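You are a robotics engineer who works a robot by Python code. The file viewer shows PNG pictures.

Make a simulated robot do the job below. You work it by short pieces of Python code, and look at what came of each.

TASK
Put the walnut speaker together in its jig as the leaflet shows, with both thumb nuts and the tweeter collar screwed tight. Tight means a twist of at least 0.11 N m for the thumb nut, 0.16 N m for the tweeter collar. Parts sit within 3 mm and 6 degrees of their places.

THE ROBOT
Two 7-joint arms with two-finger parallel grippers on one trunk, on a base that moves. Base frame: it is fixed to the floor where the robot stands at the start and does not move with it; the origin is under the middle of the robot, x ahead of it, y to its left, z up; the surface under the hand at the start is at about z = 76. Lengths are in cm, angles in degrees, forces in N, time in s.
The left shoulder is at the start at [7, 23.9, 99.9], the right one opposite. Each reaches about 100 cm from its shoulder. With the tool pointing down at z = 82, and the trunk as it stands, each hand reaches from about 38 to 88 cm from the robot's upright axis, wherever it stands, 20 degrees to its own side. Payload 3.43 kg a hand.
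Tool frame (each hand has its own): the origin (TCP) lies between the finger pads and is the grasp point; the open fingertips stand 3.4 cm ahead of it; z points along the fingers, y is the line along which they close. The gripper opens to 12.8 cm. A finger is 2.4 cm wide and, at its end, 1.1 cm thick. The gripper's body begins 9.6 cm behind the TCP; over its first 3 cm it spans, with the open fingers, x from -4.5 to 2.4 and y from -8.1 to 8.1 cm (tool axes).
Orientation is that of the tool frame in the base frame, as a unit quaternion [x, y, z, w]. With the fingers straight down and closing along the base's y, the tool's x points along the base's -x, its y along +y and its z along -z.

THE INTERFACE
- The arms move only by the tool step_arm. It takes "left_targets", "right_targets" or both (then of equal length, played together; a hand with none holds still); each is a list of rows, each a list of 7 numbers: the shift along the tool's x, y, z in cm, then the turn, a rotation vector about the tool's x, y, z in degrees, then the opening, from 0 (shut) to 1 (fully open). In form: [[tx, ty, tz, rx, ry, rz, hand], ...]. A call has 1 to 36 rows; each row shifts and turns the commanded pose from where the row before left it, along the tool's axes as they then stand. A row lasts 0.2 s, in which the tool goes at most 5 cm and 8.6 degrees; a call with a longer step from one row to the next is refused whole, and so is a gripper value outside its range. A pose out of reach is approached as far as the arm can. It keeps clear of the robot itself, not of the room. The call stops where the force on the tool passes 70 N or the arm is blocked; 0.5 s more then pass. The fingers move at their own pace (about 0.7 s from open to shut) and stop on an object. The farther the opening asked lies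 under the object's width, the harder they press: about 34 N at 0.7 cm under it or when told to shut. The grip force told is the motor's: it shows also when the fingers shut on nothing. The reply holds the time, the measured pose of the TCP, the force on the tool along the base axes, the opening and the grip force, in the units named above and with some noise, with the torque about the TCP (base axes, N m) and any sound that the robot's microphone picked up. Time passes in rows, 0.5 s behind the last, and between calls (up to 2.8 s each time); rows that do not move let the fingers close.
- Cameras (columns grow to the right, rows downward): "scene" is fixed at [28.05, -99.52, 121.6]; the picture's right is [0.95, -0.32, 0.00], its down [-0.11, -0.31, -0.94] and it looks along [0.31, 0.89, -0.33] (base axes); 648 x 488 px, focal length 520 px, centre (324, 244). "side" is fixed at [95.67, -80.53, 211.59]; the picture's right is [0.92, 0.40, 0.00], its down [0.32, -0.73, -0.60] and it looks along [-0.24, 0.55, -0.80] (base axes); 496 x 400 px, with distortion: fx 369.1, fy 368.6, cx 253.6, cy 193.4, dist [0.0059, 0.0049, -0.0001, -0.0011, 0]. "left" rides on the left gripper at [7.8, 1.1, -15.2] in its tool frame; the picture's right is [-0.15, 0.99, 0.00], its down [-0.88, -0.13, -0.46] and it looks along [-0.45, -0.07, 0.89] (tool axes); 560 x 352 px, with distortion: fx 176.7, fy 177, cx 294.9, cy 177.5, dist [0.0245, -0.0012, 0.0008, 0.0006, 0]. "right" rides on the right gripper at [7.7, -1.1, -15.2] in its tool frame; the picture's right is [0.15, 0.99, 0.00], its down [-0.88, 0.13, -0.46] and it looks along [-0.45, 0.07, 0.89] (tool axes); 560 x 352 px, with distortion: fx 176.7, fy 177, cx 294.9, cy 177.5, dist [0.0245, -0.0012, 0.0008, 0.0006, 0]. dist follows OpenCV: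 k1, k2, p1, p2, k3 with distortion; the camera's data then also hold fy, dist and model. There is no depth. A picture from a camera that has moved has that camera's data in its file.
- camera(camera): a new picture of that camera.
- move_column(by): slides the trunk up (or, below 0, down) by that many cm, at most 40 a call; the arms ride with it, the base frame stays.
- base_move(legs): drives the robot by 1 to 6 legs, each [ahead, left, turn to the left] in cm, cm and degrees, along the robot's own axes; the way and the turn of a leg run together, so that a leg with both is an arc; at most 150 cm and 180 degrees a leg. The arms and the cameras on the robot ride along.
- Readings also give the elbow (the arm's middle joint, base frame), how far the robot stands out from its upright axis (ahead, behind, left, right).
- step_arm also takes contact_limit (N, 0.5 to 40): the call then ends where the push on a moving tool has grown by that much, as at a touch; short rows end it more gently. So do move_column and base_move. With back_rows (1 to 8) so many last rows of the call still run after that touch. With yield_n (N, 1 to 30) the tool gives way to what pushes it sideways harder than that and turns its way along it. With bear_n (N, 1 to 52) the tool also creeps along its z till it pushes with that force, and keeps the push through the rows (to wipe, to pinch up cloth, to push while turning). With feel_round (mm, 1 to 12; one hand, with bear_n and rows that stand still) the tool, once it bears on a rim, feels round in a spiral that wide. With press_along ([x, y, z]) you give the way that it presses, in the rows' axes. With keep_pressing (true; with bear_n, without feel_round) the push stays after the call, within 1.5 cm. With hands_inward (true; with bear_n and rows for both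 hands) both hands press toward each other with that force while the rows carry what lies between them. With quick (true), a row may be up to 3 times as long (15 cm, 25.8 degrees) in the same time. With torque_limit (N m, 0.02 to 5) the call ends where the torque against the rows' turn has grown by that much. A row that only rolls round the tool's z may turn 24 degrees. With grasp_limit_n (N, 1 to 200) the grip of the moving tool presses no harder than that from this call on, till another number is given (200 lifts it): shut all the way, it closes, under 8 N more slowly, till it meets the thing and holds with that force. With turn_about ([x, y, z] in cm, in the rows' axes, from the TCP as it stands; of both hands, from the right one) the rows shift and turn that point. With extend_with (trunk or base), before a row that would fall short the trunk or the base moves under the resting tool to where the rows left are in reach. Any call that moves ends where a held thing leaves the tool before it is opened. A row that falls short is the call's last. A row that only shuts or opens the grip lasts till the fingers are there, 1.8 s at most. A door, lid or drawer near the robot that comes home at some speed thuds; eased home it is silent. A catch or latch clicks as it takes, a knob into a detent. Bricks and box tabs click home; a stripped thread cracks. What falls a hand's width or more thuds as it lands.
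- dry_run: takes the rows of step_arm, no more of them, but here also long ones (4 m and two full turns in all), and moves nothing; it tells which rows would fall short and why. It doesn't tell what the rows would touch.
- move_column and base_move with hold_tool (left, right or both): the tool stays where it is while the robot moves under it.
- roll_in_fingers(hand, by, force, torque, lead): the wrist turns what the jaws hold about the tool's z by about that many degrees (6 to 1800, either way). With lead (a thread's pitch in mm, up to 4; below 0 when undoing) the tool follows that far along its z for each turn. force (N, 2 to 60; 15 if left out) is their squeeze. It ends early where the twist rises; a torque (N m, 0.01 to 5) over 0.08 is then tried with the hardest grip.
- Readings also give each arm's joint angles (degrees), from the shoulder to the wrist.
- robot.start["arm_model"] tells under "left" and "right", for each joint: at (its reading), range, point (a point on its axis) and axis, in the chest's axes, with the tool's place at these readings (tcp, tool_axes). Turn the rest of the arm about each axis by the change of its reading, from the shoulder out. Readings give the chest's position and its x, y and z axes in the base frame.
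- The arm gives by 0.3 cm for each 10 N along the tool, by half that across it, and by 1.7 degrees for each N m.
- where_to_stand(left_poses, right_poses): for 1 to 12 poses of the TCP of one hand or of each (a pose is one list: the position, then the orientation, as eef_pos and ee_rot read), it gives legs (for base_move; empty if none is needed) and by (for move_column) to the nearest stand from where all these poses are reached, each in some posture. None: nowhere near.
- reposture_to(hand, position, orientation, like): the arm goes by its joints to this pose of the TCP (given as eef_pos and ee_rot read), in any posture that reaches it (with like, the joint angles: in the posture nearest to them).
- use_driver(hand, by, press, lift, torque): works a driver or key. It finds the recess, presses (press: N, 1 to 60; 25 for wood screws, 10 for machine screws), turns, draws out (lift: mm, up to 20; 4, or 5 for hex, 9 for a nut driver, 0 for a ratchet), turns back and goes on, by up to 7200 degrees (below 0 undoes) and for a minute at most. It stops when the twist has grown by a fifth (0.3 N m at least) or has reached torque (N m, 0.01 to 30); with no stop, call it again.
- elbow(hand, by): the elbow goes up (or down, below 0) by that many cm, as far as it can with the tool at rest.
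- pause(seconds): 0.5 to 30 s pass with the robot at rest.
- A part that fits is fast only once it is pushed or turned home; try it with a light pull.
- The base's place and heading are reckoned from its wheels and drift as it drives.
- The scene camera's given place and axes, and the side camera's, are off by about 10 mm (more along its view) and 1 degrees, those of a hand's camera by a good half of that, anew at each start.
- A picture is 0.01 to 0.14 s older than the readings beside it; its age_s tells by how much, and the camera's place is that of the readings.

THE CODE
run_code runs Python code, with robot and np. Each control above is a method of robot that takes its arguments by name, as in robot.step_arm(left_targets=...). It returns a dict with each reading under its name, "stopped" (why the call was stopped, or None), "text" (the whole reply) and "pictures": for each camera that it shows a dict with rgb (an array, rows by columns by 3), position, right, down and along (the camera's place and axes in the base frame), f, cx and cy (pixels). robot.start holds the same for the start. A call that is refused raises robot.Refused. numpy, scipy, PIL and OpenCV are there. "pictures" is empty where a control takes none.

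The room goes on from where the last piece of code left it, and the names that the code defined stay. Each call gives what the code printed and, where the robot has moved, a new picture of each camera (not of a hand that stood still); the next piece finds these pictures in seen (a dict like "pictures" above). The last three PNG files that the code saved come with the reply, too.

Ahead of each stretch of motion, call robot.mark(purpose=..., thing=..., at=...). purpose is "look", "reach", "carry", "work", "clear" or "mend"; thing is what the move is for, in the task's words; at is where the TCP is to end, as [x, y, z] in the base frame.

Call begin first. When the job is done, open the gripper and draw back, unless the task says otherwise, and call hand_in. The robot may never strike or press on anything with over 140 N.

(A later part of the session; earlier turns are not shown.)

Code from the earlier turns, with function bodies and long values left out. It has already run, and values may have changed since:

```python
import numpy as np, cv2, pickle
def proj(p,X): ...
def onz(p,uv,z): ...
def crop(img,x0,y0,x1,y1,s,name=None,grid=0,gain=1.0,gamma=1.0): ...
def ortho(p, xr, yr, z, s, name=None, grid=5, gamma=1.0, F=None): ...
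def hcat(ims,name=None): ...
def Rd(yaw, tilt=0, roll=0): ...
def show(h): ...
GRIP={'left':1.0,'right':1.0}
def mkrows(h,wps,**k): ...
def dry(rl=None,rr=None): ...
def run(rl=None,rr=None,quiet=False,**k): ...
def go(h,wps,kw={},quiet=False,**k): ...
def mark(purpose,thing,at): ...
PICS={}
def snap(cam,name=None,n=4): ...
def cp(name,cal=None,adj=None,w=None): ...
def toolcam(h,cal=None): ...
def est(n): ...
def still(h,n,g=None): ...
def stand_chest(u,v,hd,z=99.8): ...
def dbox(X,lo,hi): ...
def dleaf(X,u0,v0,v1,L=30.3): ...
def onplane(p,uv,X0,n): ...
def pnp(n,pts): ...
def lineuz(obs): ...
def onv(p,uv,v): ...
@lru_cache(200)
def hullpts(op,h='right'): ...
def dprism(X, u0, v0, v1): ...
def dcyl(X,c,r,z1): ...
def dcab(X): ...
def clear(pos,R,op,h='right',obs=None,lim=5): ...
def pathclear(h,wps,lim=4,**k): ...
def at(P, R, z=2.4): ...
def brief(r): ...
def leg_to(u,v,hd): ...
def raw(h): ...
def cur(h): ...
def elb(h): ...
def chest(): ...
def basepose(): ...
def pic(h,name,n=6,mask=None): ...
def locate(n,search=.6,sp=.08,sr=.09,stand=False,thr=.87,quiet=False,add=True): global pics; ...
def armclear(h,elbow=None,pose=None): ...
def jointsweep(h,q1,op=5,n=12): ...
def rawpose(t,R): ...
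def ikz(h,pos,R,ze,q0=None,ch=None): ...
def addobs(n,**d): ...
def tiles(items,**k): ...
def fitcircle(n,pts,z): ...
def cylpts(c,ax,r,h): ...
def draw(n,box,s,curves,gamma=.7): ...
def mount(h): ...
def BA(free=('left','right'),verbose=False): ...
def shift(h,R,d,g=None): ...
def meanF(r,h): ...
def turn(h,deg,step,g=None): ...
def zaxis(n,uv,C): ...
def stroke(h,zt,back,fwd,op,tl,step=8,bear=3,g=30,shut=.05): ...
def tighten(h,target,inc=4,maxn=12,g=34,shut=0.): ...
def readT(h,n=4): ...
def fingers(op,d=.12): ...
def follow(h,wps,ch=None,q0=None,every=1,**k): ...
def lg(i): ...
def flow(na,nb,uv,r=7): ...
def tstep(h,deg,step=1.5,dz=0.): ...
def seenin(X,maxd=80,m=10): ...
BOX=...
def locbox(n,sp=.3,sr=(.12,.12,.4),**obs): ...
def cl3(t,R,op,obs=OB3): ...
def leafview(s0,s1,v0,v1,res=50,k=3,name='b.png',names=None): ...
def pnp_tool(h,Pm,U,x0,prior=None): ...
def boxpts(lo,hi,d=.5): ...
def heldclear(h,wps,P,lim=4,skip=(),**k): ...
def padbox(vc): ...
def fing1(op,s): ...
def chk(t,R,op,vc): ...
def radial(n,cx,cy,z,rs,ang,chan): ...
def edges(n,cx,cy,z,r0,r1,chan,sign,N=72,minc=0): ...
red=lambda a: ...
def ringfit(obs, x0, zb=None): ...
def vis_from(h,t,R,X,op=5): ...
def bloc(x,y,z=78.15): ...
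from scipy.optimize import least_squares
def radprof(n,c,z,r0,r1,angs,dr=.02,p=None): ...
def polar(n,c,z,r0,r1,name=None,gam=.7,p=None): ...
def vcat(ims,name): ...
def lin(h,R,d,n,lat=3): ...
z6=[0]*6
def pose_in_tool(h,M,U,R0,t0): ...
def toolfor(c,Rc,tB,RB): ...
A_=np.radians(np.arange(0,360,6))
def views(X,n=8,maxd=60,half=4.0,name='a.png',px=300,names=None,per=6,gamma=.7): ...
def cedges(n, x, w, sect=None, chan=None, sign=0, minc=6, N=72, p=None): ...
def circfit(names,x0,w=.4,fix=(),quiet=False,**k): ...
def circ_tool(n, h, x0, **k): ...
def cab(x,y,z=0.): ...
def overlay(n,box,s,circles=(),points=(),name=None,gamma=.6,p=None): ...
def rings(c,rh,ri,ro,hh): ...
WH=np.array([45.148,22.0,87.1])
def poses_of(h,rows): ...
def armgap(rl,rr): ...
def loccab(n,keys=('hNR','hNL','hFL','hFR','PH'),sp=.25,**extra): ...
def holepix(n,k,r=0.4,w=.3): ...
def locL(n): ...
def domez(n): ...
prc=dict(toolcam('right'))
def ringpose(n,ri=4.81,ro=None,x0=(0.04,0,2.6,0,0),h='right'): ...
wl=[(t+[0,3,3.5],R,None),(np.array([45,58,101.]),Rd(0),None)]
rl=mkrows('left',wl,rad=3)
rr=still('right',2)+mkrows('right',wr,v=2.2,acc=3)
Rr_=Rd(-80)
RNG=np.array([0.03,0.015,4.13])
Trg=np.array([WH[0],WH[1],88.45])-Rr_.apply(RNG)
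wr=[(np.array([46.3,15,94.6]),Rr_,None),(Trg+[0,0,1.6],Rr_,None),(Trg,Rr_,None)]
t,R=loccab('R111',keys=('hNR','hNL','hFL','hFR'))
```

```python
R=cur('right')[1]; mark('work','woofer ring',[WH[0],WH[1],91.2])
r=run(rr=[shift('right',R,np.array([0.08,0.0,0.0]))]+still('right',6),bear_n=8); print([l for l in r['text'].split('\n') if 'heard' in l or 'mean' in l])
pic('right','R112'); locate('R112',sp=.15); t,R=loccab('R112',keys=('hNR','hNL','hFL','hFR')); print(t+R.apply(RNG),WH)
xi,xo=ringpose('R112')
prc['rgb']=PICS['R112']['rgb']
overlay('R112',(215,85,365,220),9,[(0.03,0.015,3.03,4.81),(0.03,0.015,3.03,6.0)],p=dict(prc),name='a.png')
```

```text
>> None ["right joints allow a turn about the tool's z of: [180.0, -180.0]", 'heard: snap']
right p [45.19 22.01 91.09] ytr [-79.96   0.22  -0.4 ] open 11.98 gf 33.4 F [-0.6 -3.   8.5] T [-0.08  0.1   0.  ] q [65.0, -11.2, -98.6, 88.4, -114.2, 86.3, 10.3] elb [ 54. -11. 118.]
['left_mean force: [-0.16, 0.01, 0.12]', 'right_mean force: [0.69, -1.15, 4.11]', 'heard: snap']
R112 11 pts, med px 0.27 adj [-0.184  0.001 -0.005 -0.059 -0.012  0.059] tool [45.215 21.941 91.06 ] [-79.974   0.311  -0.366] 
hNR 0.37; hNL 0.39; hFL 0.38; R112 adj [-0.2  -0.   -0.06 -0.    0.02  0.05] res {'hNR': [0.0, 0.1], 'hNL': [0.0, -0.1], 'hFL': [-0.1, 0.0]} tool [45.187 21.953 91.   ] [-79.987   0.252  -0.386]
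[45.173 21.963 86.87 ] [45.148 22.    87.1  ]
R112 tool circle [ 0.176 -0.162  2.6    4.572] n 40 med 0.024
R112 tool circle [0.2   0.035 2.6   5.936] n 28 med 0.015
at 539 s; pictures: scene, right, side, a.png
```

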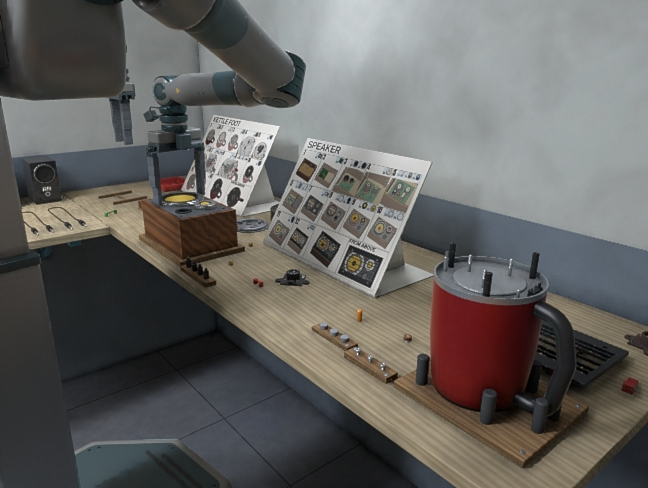

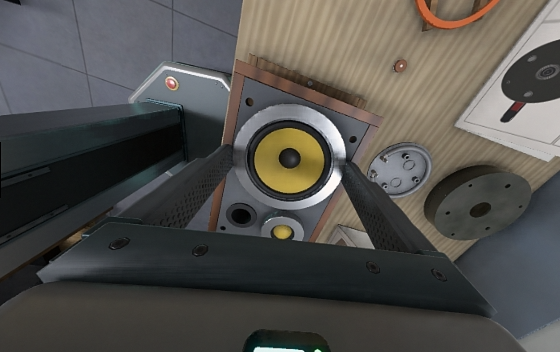

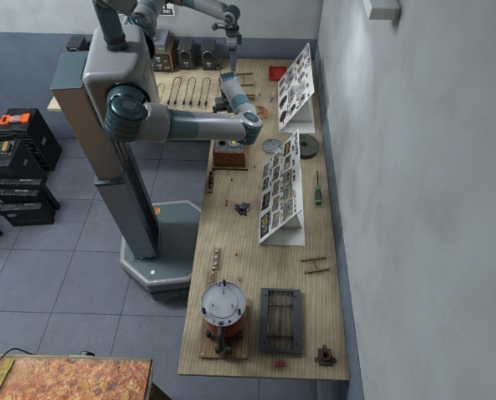

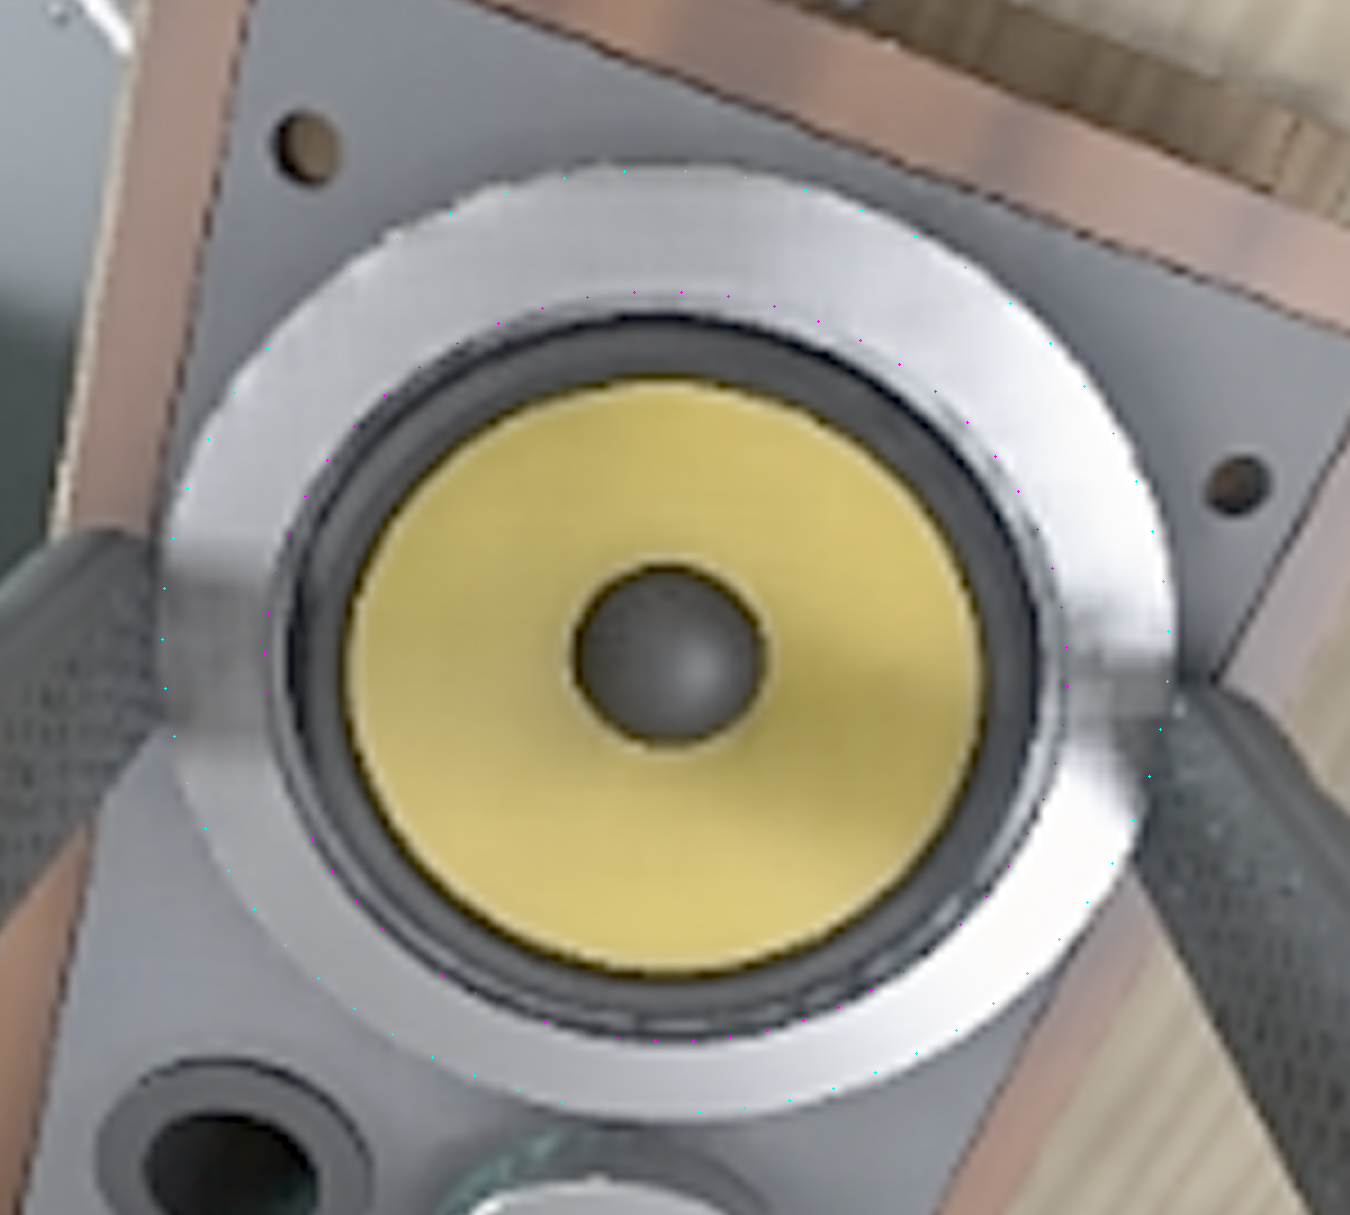

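```python
print(seenin(np.array([36.6,-2.5,78.]),40))
views((36.6,-6.2,78),half=1.6,name='a.png',px=300,per=6,names=['R10','R33','R34','R65','R109','R82'],gamma=.55)
views((36.6,1.9,78),half=1.6,name='b.png',px=300,per=6,names=['R10','R33','R34','R65','R109','R82'],gamma=.55)
hcat([ortho(cp(n),(33,40),(-10,6),78.3,40,grid=0,gamma=.6) for n in ['R10','R109','R82']],'c.png')
```

```text
[(18, 'R10'), (23, 'R65'), (23, 'R9'), (25, 'R69'), (25, 'R70'), (26, 'R66'), (26, 'R67'), (26, 'R68'), (26, 'R82'), (27, 'R34'), (27, 'R64'), (28, 'R33'), (30, 'L23'), (30, 'L24'), (31, 'L21'), (31, 'L22'), (31, 'L28'), (31, 'L58'), (31, 'L7'), (31, 'R22'), (31, 'R87'), (31, 'R88'), (32, 'L35'), (32, 'L44'), (32, 'L53'), (32, 'L56'), (32, 'L6'), (32, 'R24'), (33, 'L34'), (33, 'L42'), (33, 'L43'), (33, 'L45'), (34, 'L33'), (34, 'L36'), (34, 'R109'), (34, 'R13'), (34, 'R25'), (35, 'L41'), (35, 'L59'), (35, 'R92'), (35, 'R93'), (35, 'R94'), (36, 'R56'), (36, 'R80'), (36, 'R81'), (36, 'R90'), (36, 'R95'), (36, 'R99'), (37, 'R100'), (37, 'R53'), (37, 'R54'), (37, 'R55'), (37, 'R77'), (37, 'R78'), (37, 'R79'), (37, 'R86'), (37, 'R89'), (37, 'R91'), (37, 'R97'), (37, 'R98'), (38, 'L38'), (38, 'L39'), (38, 'R52'), (38, 'R85'), (38, 'R96'), (39, 'L37'), (39, 'L5'), (40, 'L27')]
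at 539 s; pictures: a.png, b.png, c.png
```

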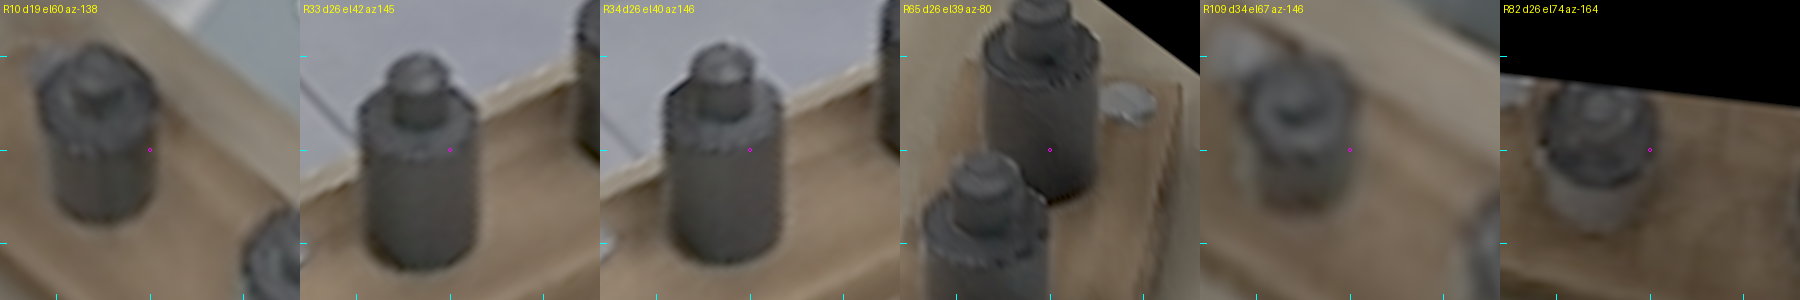

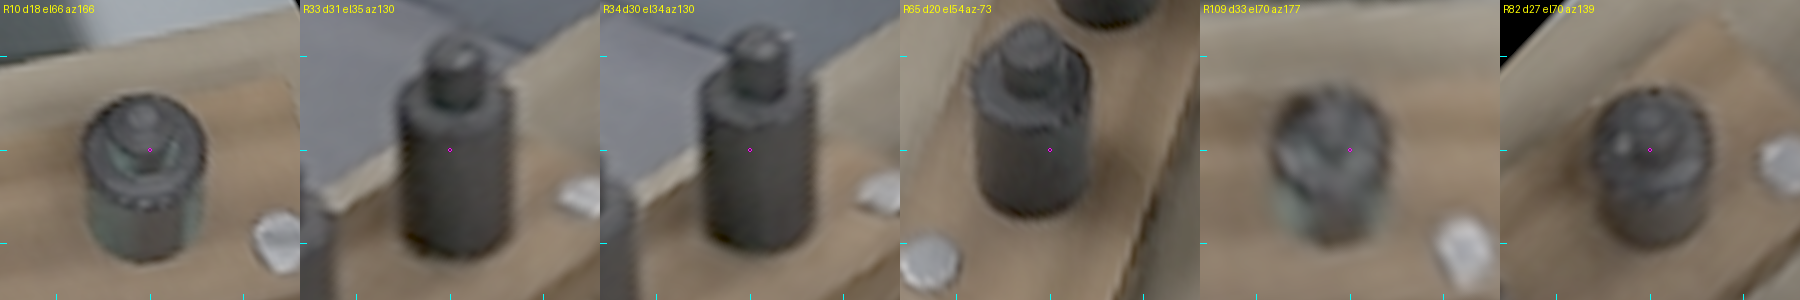

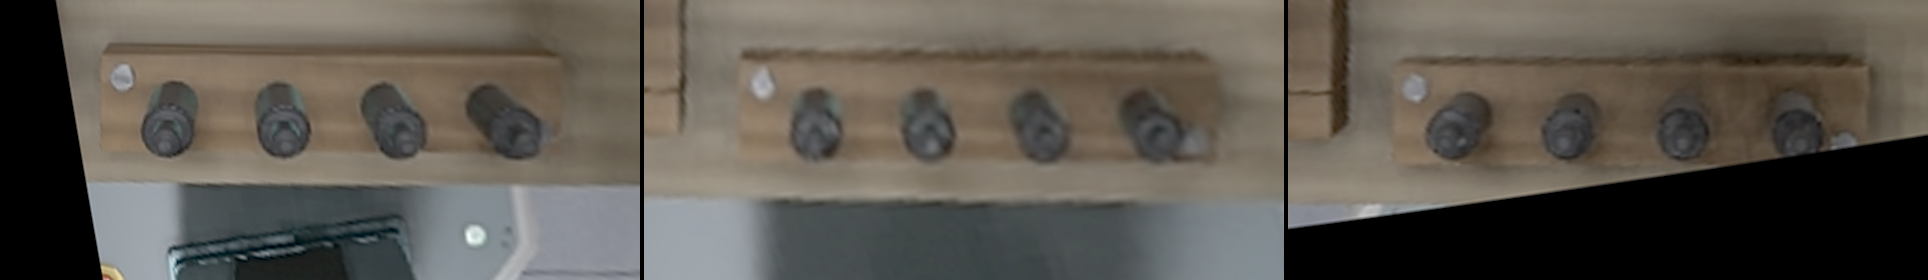

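```python
PG=[]
for v0 in (1.82,-1.05,-3.9,-6.75):
    PG.append(circfit(['R10','R33','R34','R9','R82','R109','R64'],(36.75,v0,78.45,.62),w=.22,sect=[(45,45),(-45,45)],chan=(.33,.33,.33),sign=1,minc=3))
ims=[]
for n,k in (('R34',3),('R34',1),('R65',0),('R10',0),('R10',2)):
    x_p=PG[k]; c=proj(cp(n),np.array([x_p[0],x_p[1],78.0]))
    ims.append(overlay(n,(c[0]-22,c[1]-25,c[0]+22,c[1]+25),8,[(x_p[0],x_p[1],78.45,.62),(x_p[0],x_p[1],76.85,.62),(x_p[0],x_p[1],79.0,.3)],gamma=.55))
hcat(ims,'a.png')
```

```text
[36.739  1.78  78.503  0.674] n 240 med 0.055
[36.671 -1.064 78.415  0.663] n 245 med 0.06
[36.692 -3.926 78.386  0.71 ] n 240 med 0.055
[36.707 -6.754 78.493  0.694] n 219 med 0.064
at 539 s; pictures: a.png
```

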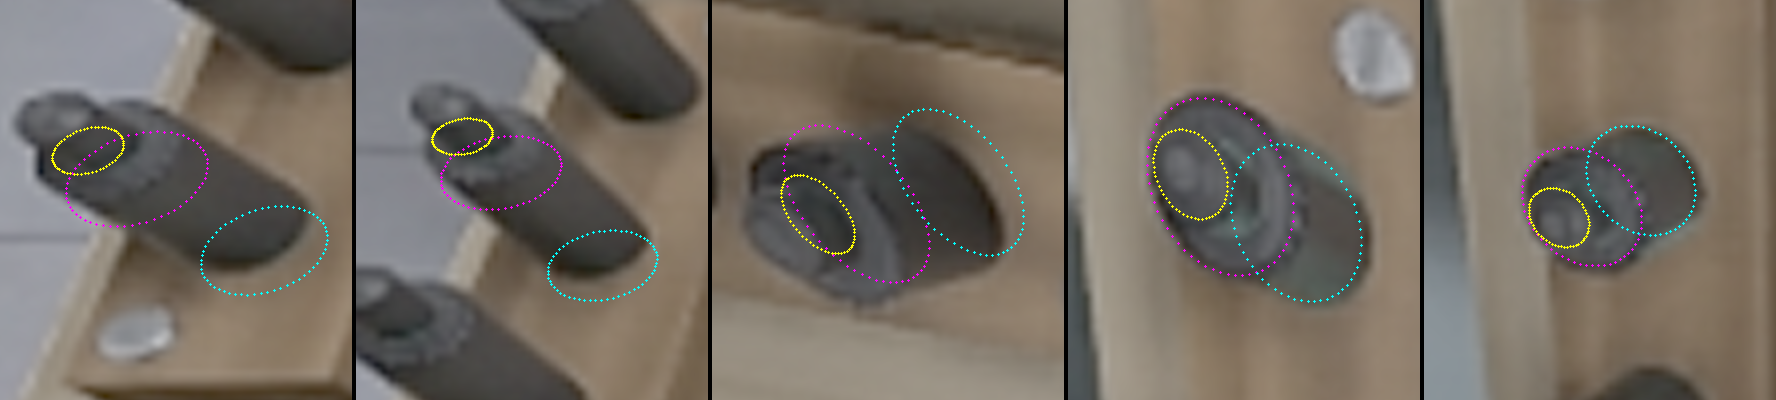

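```python
ob=[('R34',3,(106,150)),('R34',1,(122,148)),('R65',0,(106,232)),('R10',0,(157,188)),('R10',2,(161,210))]
OBP=[]
for n,k,q in ob:
    x_p=PG[k]; c=proj(cp(n),np.array([x_p[0],x_p[1],78.0])); OBP.append((n,k,c-[22,25]+np.array(q)/8))
f_=lambda y:np.concatenate([proj(cp(n),np.array([y[0]+k*y[4],y[1]-k*y[3],y[2]]))-uv for n,k,uv in OBP])
s_=least_squares(f_,[36.8,1.8,78.8,2.85,0]); print(s_.x,s_.fun.round(1))
y=s_.x; PEG=[np.array([y[0]+k*y[4],y[1]-k*y[3],y[2]]) for k in range(4)]
ims=[]
for n,k in (('R34',3),('R34',1),('R65',0),('R10',0),('R10',2)):
    x_p=PEG[k]; c=proj(cp(n),np.array([x_p[0],x_p[1],78.3]))
    ims.append(overlay(n,(c[0]-22,c[1]-25,c[0]+22,c[1]+25),8,[(*x_p,.62),(x_p[0],x_p[1],x_p[2]-1.7,.62),(x_p[0],x_p[1],x_p[2]+.55,.3)],gamma=.55))
hcat(ims,'a.png')
```

```text
[36.913  1.696 78.931  2.793 -0.037] [ 0.2 -0.2  1.1 -0.5  0.5  0.3 -1.   0.7 -1.1  0.7]
at 539 s; pictures: a.png
```

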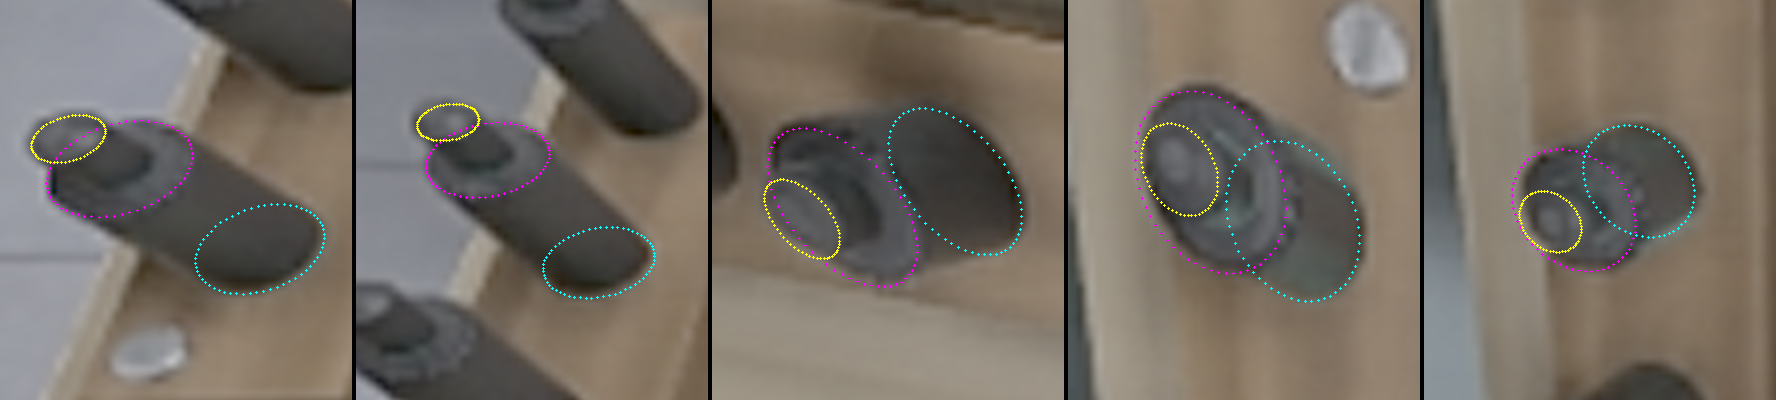

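```python
t,R=cur('right'); mark('clear','woofer ring',t+[0,0,3])
r=run(rr=[[0,0,-0.2,0,0,0,GRIP['right']],z6+[1.0],[0,0,-1.0,0,0,0,1.0]]); print([l for l in r['text'].split('\n') if 'heard' in l])
pic('right','R113')
Rpg=Rd(-90); Ppg=PEG[0]+[0,0.25,-0.85+3.4]
t,R=cur('right')
wr=[(t+[-0.5,-1,2.5],R,None),(np.array([38.5,3.5,94.5]),Rpg,2.4/12.8),(Ppg+[0,0,8],Rpg,None),(Ppg+[0,0,2.2],Rpg,None)]
print(pathclear('right',wr,rad=2.5)); follow('right',wr,rad=2.5,every=4); rr=mkrows('right',wr,rad=2.5); dry(None,rr)
locate('R113',sp=.15); loccab('R113',keys=('hNR','hNL','hFL','hFR')); crop(PICS['R113']['rgb'],215,85,365,220,7,'a.png',gamma=.7)
```

```text
>> None ["right joints allow a turn about the tool's z of: [180.0, -180.0]"]
right p [45.3  22.17 91.92] ytr [-79.96  -0.04  -0.16] open 12.8 gf 0.1 F [ 1.  -0.7 -0.1] T [ 0.04  0.02 -0.02] q [65.7, -11.0, -98.1, 89.8, -114.0, 86.8, 11.2] elb [ 54. -11. 119.]
[]
{'cab': (2.0, 'finger', [45.0, 22.0, 92.0])}
0 [45. 22. 93.] [  66.  -11.  -97.   91. -113.   88.   11.] e0.0 [ 55. -11. 119.] {}
4 [40.  8. 94.] [  65.    4.  -99.  119. -117.   93.   32.] e0.0 [ 57. -21. 118.] {}
8 [37.  2. 85.] [  56.   11. -109.  121. -131.   88.   35.] e0.0 [ 54. -27. 112.] {}
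9 [37.  2. 84.] [  55.   11. -109.  120. -132.   87.   34.] e0.0 [ 54. -27. 111.] {}
10 rows: every row is in reach
R113 12 pts, med px 0.25 adj [-0.165  0.01   0.044 -0.031 -0.018  0.037] tool [45.196 21.998 91.858] [-79.939   0.093   0.049] 
hNR 0.37; hNL 0.39; hFL 0.38; R113 adj [-0.18  0.02  0.05 -0.    0.01  0.04] res {'hNR': [0.0, 0.0], 'hNL': [-0.0, -0.0], 'hFL': [-0.0, -0.0]} tool [45.169 22.016 91.856] [-79.934   0.058   0.022]
at 540 s; pictures: scene, right, side, a.png
```

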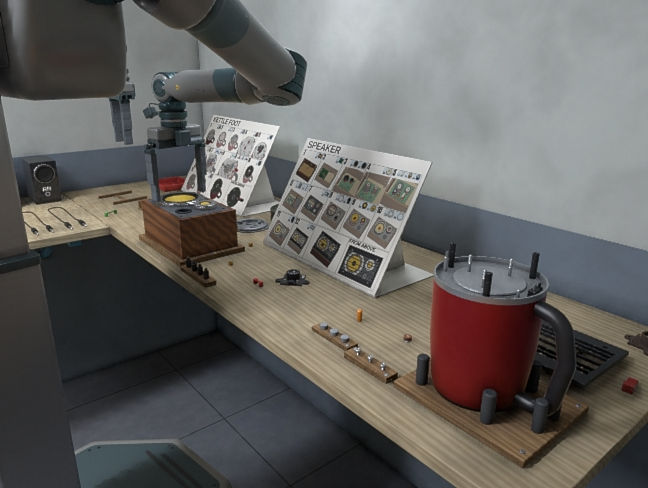

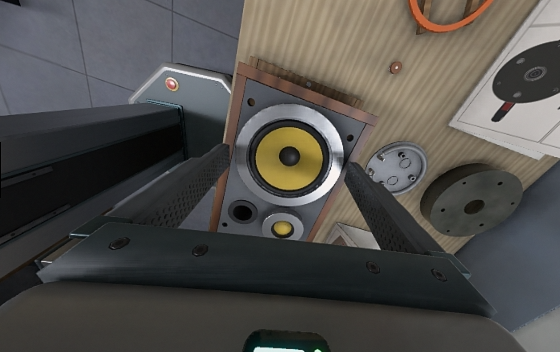

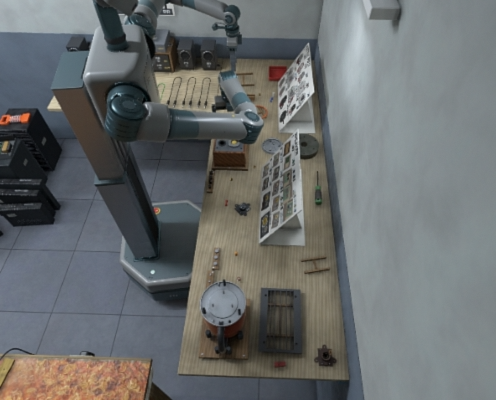

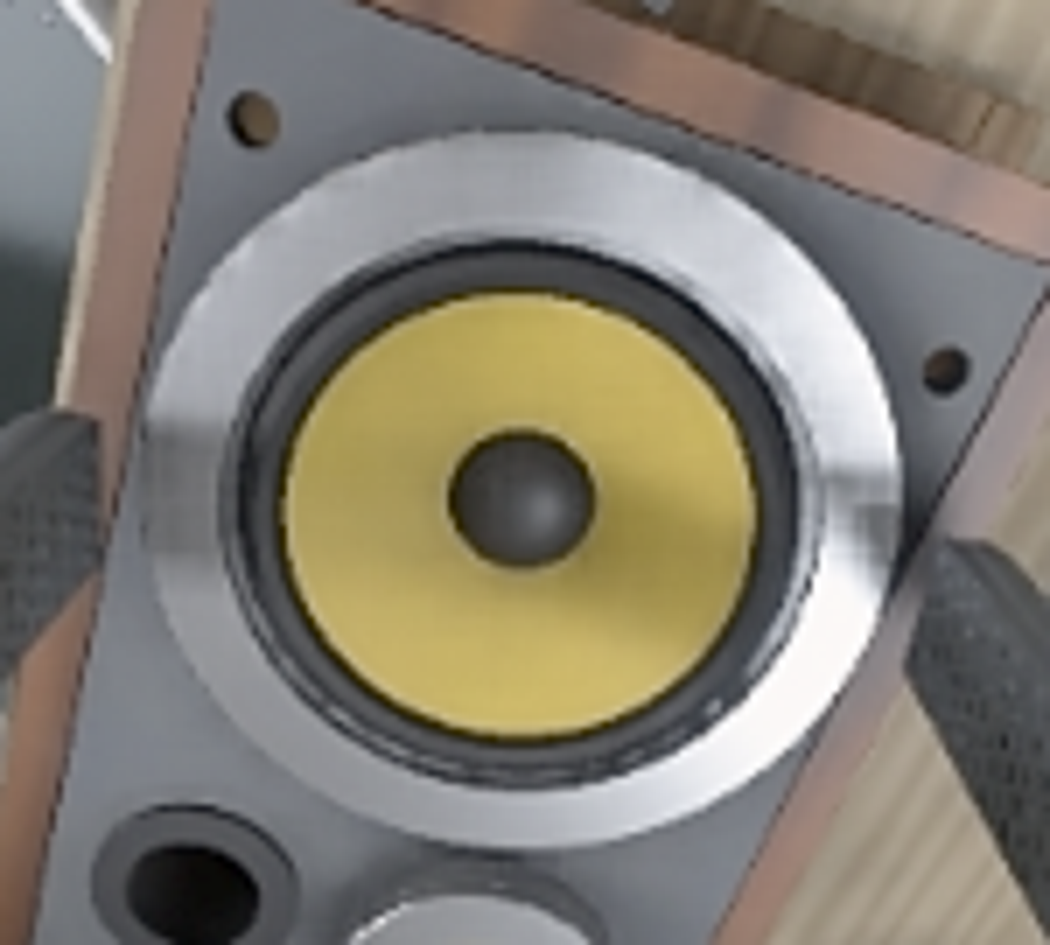

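```python
mark('reach','grille peg',Ppg)
r=run(rr=rr)
pic('right','R114'); locate('R114',sp=.15); t,R=est('R114')
def pegview(n,X,name=None,s=16,p=None):
    p=p or cp(n); c=proj(p,np.array([X[0],X[1],X[2]])); sg=-1 if X[2]>50 else 1
    return overlay(n,(c[0]-20,c[1]-22,c[0]+20,c[1]+18),s,[(*X,.62),(X[0],X[1],X[2]+sg*1.7,.62),(X[0],X[1],X[2]-sg*.6,.3)],gamma=.5,name=name,p=p)
hcat([pegview('R114',PEG[0]),crop(PICS['R114']['rgb'],250,110,330,210,6,gamma=.6)],'a.png')
```

```text
>> None ["right joints allow a turn about the tool's z of: [170.0, -240.0]"]
right p [36.99  1.81 83.6 ] ytr [-90.11   0.16  -0.03] open 2.38 gf 0.0 F [-1.2 -0.2 -0.9] T [ 0.    0.   -0.04] q [55.3, 10.9, -109.5, 120.0, -132.4, 87.5, 34.4] elb [ 53. -27. 111.]
R114 10 pts, med px 0.50 adj [-0.014 -0.026 -0.023 -0.001  0.006 -0.008] tool [36.92   1.691 83.617] [-90.02    0.347   0.078]
at 543 s; pictures: scene, right, side, a.png
```

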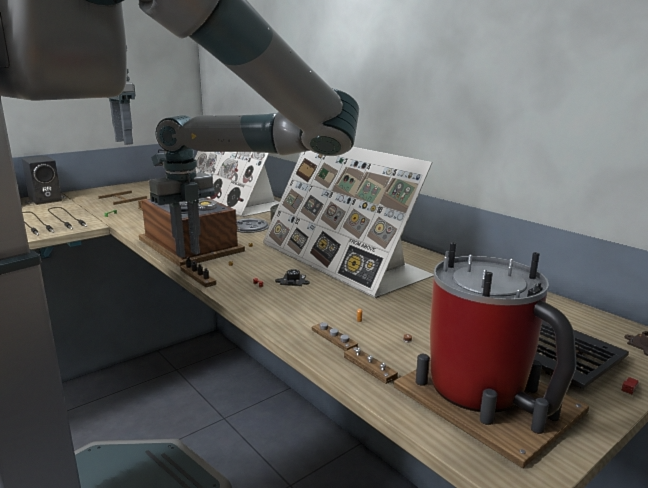

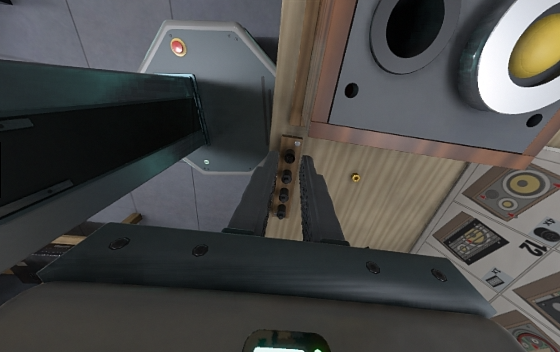

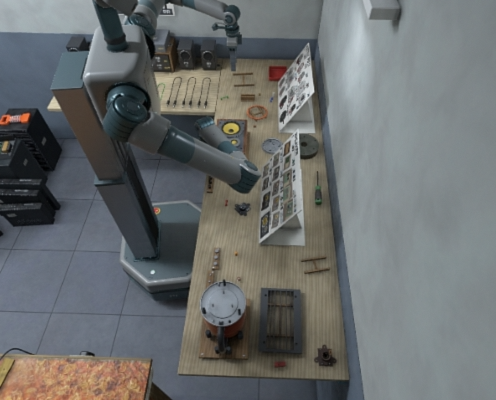

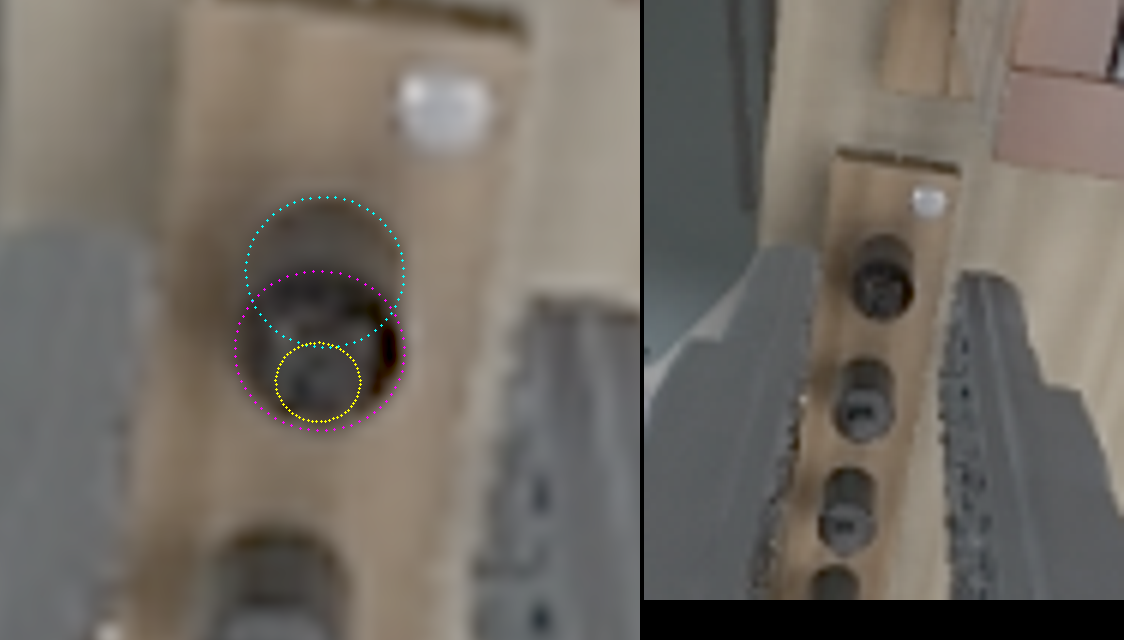

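```python
R=cur('right')[1]
r=run(rr=lin('right',R,[0.0,0.23,-2.17],4,lat=2),contact_limit=5,quiet=True); show('right')
def pegfit(n,z0=2.55,x0=(-0.25,0.0),h='right',quiet=False):
    # silhouette of the peg's top face (far and side edges) in the tool frame
    p=dict(toolcam(h)); p['rgb']=PICS[n]['rgb']; x=np.array([*x0,z0,.61])
    for it in range(3):
        e=cedges(n,x,.25 if it==0 else .18,p=p,sect=[(0,100)],chan=(1,0,-.5),sign=1,minc=1.5,N=48)
        Pq=np.array([onz(p,uv,z0) for uv in e])[:,:2]
        s=least_squares(lambda y:np.r_[np.linalg.norm(Pq-y[:2],axis=1)-y[2],(y[2]-.61)*3],[x[0],x[1],x[3]],loss='soft_l1',f_scale=.03); x[[0,1,3]]=s.x
    if not quiet: print(n,'peg in tool',x.round(3),len(e),np.median(abs(s.fun)).round(3))
    return x,p
pic('right','R115'); locate('R115',sp=.15); t,R=est('R115')
xg,pp=pegfit('R115',z0=t[2]-78.92); pegview('R115',xg[:3],name='a.png',p=pp)
```

```text
right p [36.86  2.08 81.5 ] ytr [-90.11   0.16  -0.03] open 2.38 gf 0.0 F [-0.5  0.2  0.4] T [-0.01  0.   -0.01] q [53.8, 10.8, -110.5, 117.2, -134.1, 85.7, 33.2] elb [ 53. -28. 110.]
R115 8 pts, med px 0.62 adj [ 0.02  -0.012 -0.052  0.017  0.008 -0.011] tool [36.863  1.94  81.567] [-90.167   0.327   0.19 ] 
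R115 peg in tool [-0.157  0.03   2.647  0.613] 26 0.01
at 544 s; pictures: scene, right, side, a.png
```

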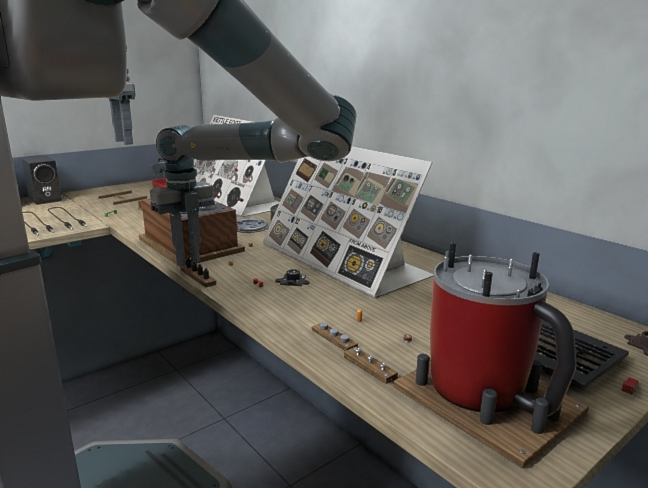

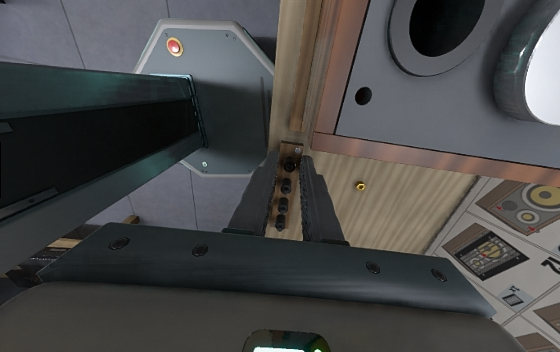

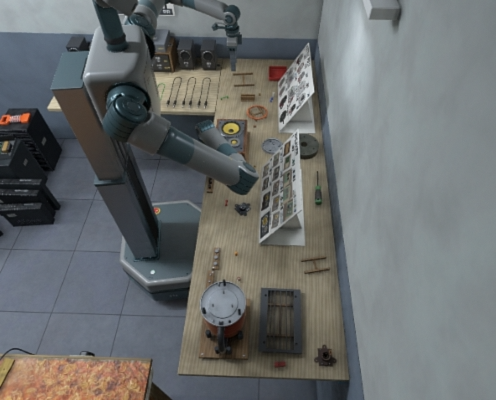

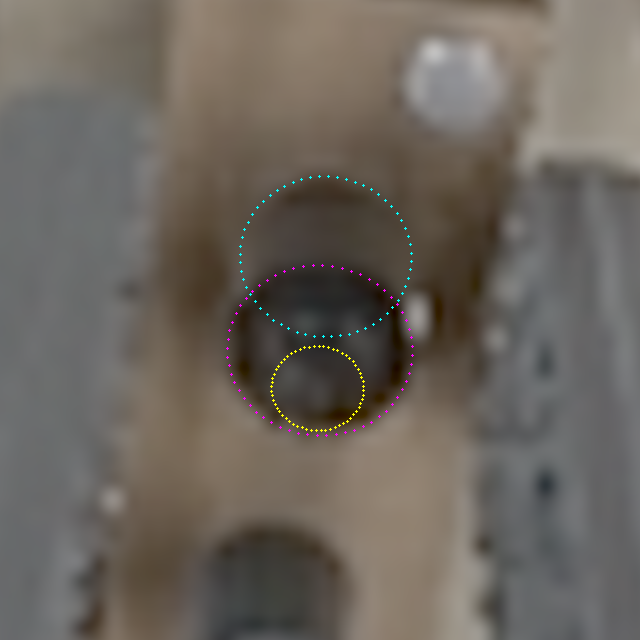

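```python
r=run(rr=[[0,0.02,0.1,0,0,0,GRIP['right']],z6+[0.3/12.8],z6+[0.3/12.8]],grasp_limit_n=30,quiet=True); show('right')
pic('right','R116'); locate('R116',sp=.15); t,R=est('R116'); ZP=t[2]-78.92
xg,pp=pegfit('R116',z0=ZP,x0=(-0.16,0)); i1=pegview('R116',xg[:3],p=pp)
mark('carry','grille peg',BOX['hFL']+[0,0,4.3])
R=cur('right')[1]
r=run(rr=[shift('right',R,np.array([0,0,d])) for d in (.4,.7,.9,.6)])
pic('right','R117'); xg,pp=pegfit('R117',z0=ZP,x0=(-0.16,0)); i2=pegview('R117',xg[:3],p=pp)
snap('scene','SC8'); hcat([i1,i2,crop(PICS['SC8']['rgb'],170,235,215,285,13,gamma=.6)],'a.png')
```

```text
right p [36.84  1.84 81.47] ytr [-90.04   0.44   0.16] open 1.14 gf 27.4 F [ 0.9 -0.1  0.5] T [ 0.   -0.05 -0.01] q [53.8, 10.8, -110.5, 117.0, -134.0, 85.6, 33.0] elb [ 53. -28. 110.]
R116 8 pts, med px 0.61 adj [ 0.082 -0.026  0.052  0.007 -0.015 -0.008] tool [36.913  1.902 81.492] [-90.111   0.36    0.056] 
R116 peg in tool [-0.201  0.033  2.572  0.61 ] 26 0.019
>> None ["right joints allow a turn about the tool's z of: [170.0, -240.0]"]
right p [36.79  2.17 84.05] ytr [-90.04   0.41   0.  ] open 1.13 gf 28.1 F [-0.8 -0.   0.4] T [-0.01 -0.01 -0.02] q [55.3, 10.6, -108.9, 120.1, -131.8, 88.2, 34.4] elb [ 54. -27. 111.]
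R117 peg in tool [-0.169  0.031  2.572  0.608] 26 0.024
at 547 s; pictures: scene, right, side, a.png
```

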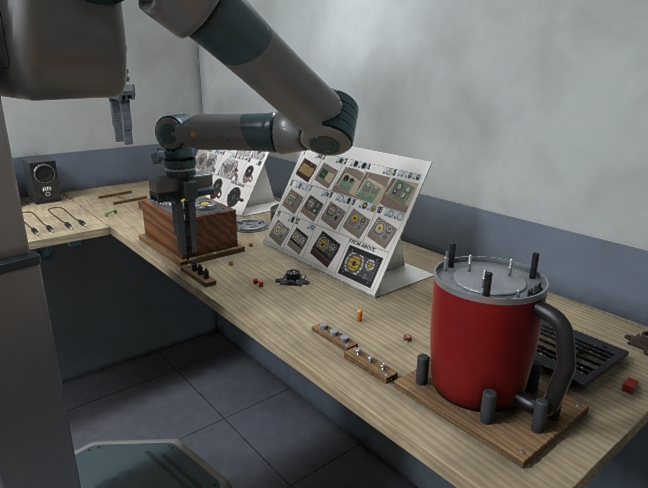

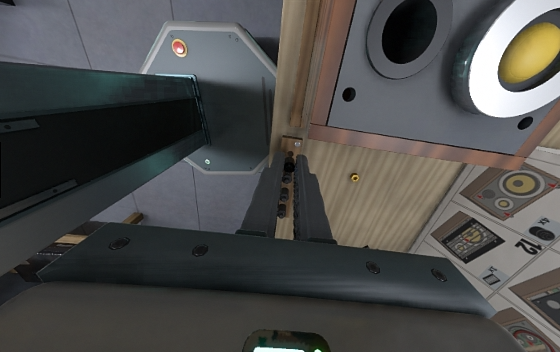

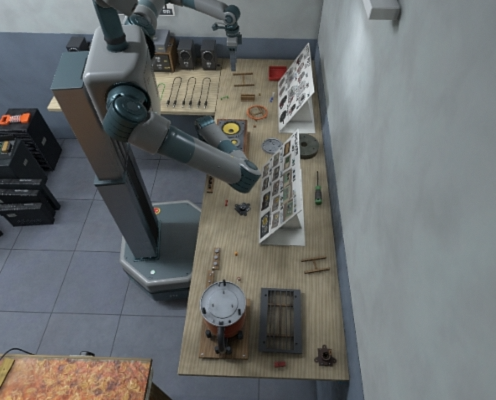

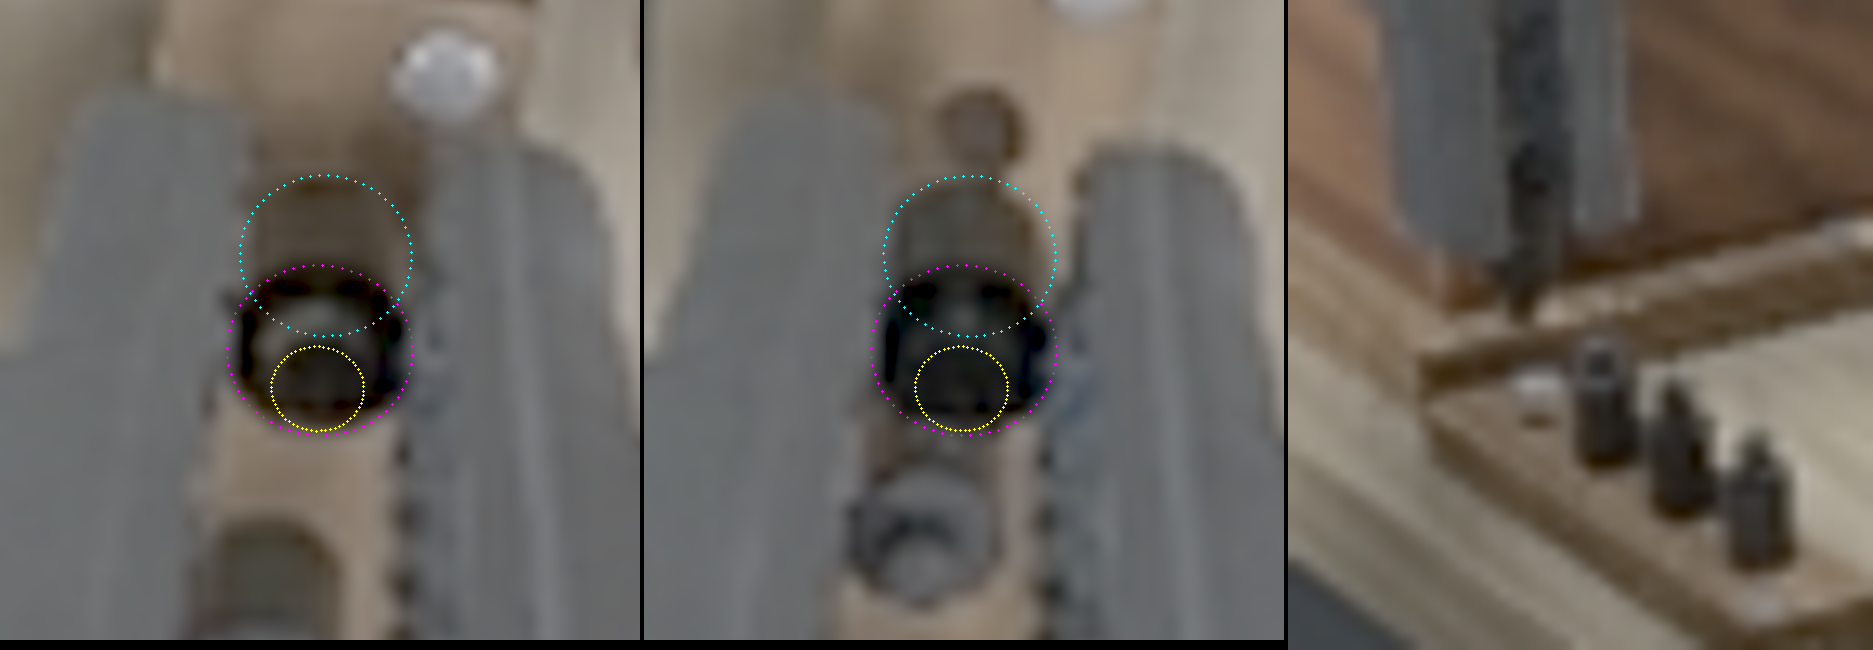

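```python
PTIP=np.array([-0.18,0.025,5.1])
def pegpts(tip): return np.array([[tip[0]+r_0*np.cos(a),tip[1]+r_0*np.sin(a),z] for a in A_[::5] for r_0,z in ((.62,tip[2]-.8),(.3,tip[2]))])
def carry_peg(key,yaw,tip,via=None):
    t,R=cur('right'); Rh=Rd(yaw); Th=BOX[key]+[0,0,0.55]-Rh.apply(tip)
    wr=[(np.array([t[0],t[1],95.2]),R,None)]+(via or [])+[(np.array([Th[0],Th[1],95.4]),Rh,None),(Th,Rh,None)]
    rad=[3.5]+[2]*(len(wr)-2)+[1]; rad[-2]=1.2
    print(pathclear('right',wr,rad=rad),heldclear('right',wr,pegpts(tip),rad=rad)); return wr,rad
wr,rad=carry_peg('hFL',-141,PTIP); follow('right',wr,rad=rad,every=4)
rr=mkrows('right',wr,rad=rad,v=3.6); dry(None,rr)
for p_,R_ in poses_of('right',rr): print((p_+R_.apply(PTIP)).round(1),end=' ')
print(armgap(still('left',1),rr))
```

```text
{'cab': (2.2, 'finger', [51.0, 27.0, 93.0])} {'table': (3.6, [37.0, 2.0, 85.0]), 'cab': (0.8, [51.0, 27.0, 93.0])}
0 [37.  2. 85.] [  56.   10. -108.  121. -130.   89.   35.] e0.0 [ 54. -27. 112.] {}
4 [40.  8. 95.] [  63.    4.  -96.  121. -117.   97.   45.] e0.0 [ 56. -22. 116.] {}
8 [48. 21. 95.] [  63.   -9.  -89.   91. -117.   96.   55.] e0.0 [ 54. -12. 117.] {}
11 [51. 27. 93.] [  61.  -16.  -88.   73. -119.   91.   57.] e0.0 [ 52.  -7. 117.] {}
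13 rows: every row is in reach
[36.8  2.  80.1] [36.8  2.  83.6] [36.8  2.  87.1] [37.6  3.4 89.8] [39.3  6.3 90.1] [41.   9.3 90.2] [42.7 12.3 90.2] [44.4 15.3 90.2] [46.2 18.4 90.2] [47.9 21.4 90.3] [49.6 24.4 90.3] [50.8 26.5 88.8] [50.8 26.5 87.6] (np.float64(15.6), 11, 13)
at 547 s; pictures: scene, side
```

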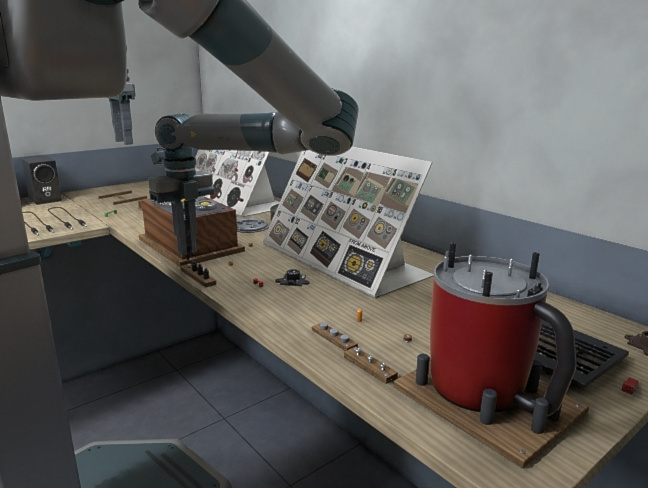

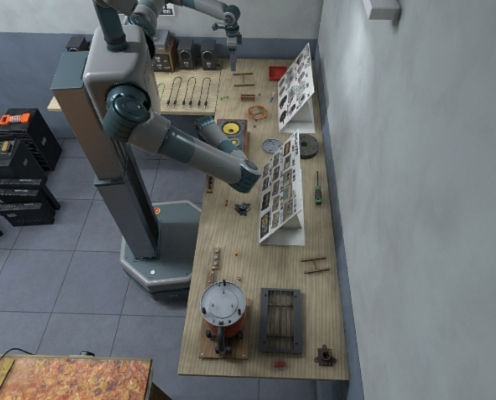

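```python
rr=mkrows('right',wr,rad=rad,v=3.6,acc=3)
r=run(rr=rr)
def locR(n,skip=(),**extra):
    pic('right',n); locate(n,sp=.15,quiet=True)
    keys=tuple(k for k in ('hNR','hNL','hFL','hFR') if k not in skip)
    return loccab(n,keys=keys,**extra)
t,R=locR('R118',skip=('hFL',)); print('tip',t+R.apply(PTIP),BOX['hFL'])
ks=['boxFL','boxFLi','boxNL','boxFR','hNL','hFR','hNR']
tiles([('R118',proj(cp('R118'),BOX[k])) for k in ks],s=12,r=9,per=7,name='b.png')
xg,pp=pegfit('R118',z0=ZP,x0=(-0.16,0)); pegview('R118',np.array([-0.18,0.025,ZP]),p=pp,name='a.png')
```

```text
>> None ["right joints allow a turn about the tool's z of: [110.0, -230.0]"]
right p [51.18 26.44 92.83] ytr [-140.88   -0.      0.  ] open 1.13 gf 27.4 F [ 0.4  0.3 -0.6] T [ 0.01 -0.04  0.  ] q [61.5, -15.5, -87.7, 73.9, -119.4, 91.6, 57.4] elb [ 52.  -8. 117.]
hNL 0.37; hFR 0.34; R118 adj [-0.    0.1  -0.09  0.   -0.01 -0.22] res {'hNL': [0.0, -0.1], 'hFR': [-0.0, 0.0]} tool [51.074 26.399 92.73 ] [-140.967    0.086    0.012]
tip [50.944 26.261 87.63 ] [50.773 26.477 87.1  ]
R118 peg in tool [-0.217  0.034  2.572  0.606] 26 0.018
at 550 s; pictures: scene, right, side, b.png, a.png
```

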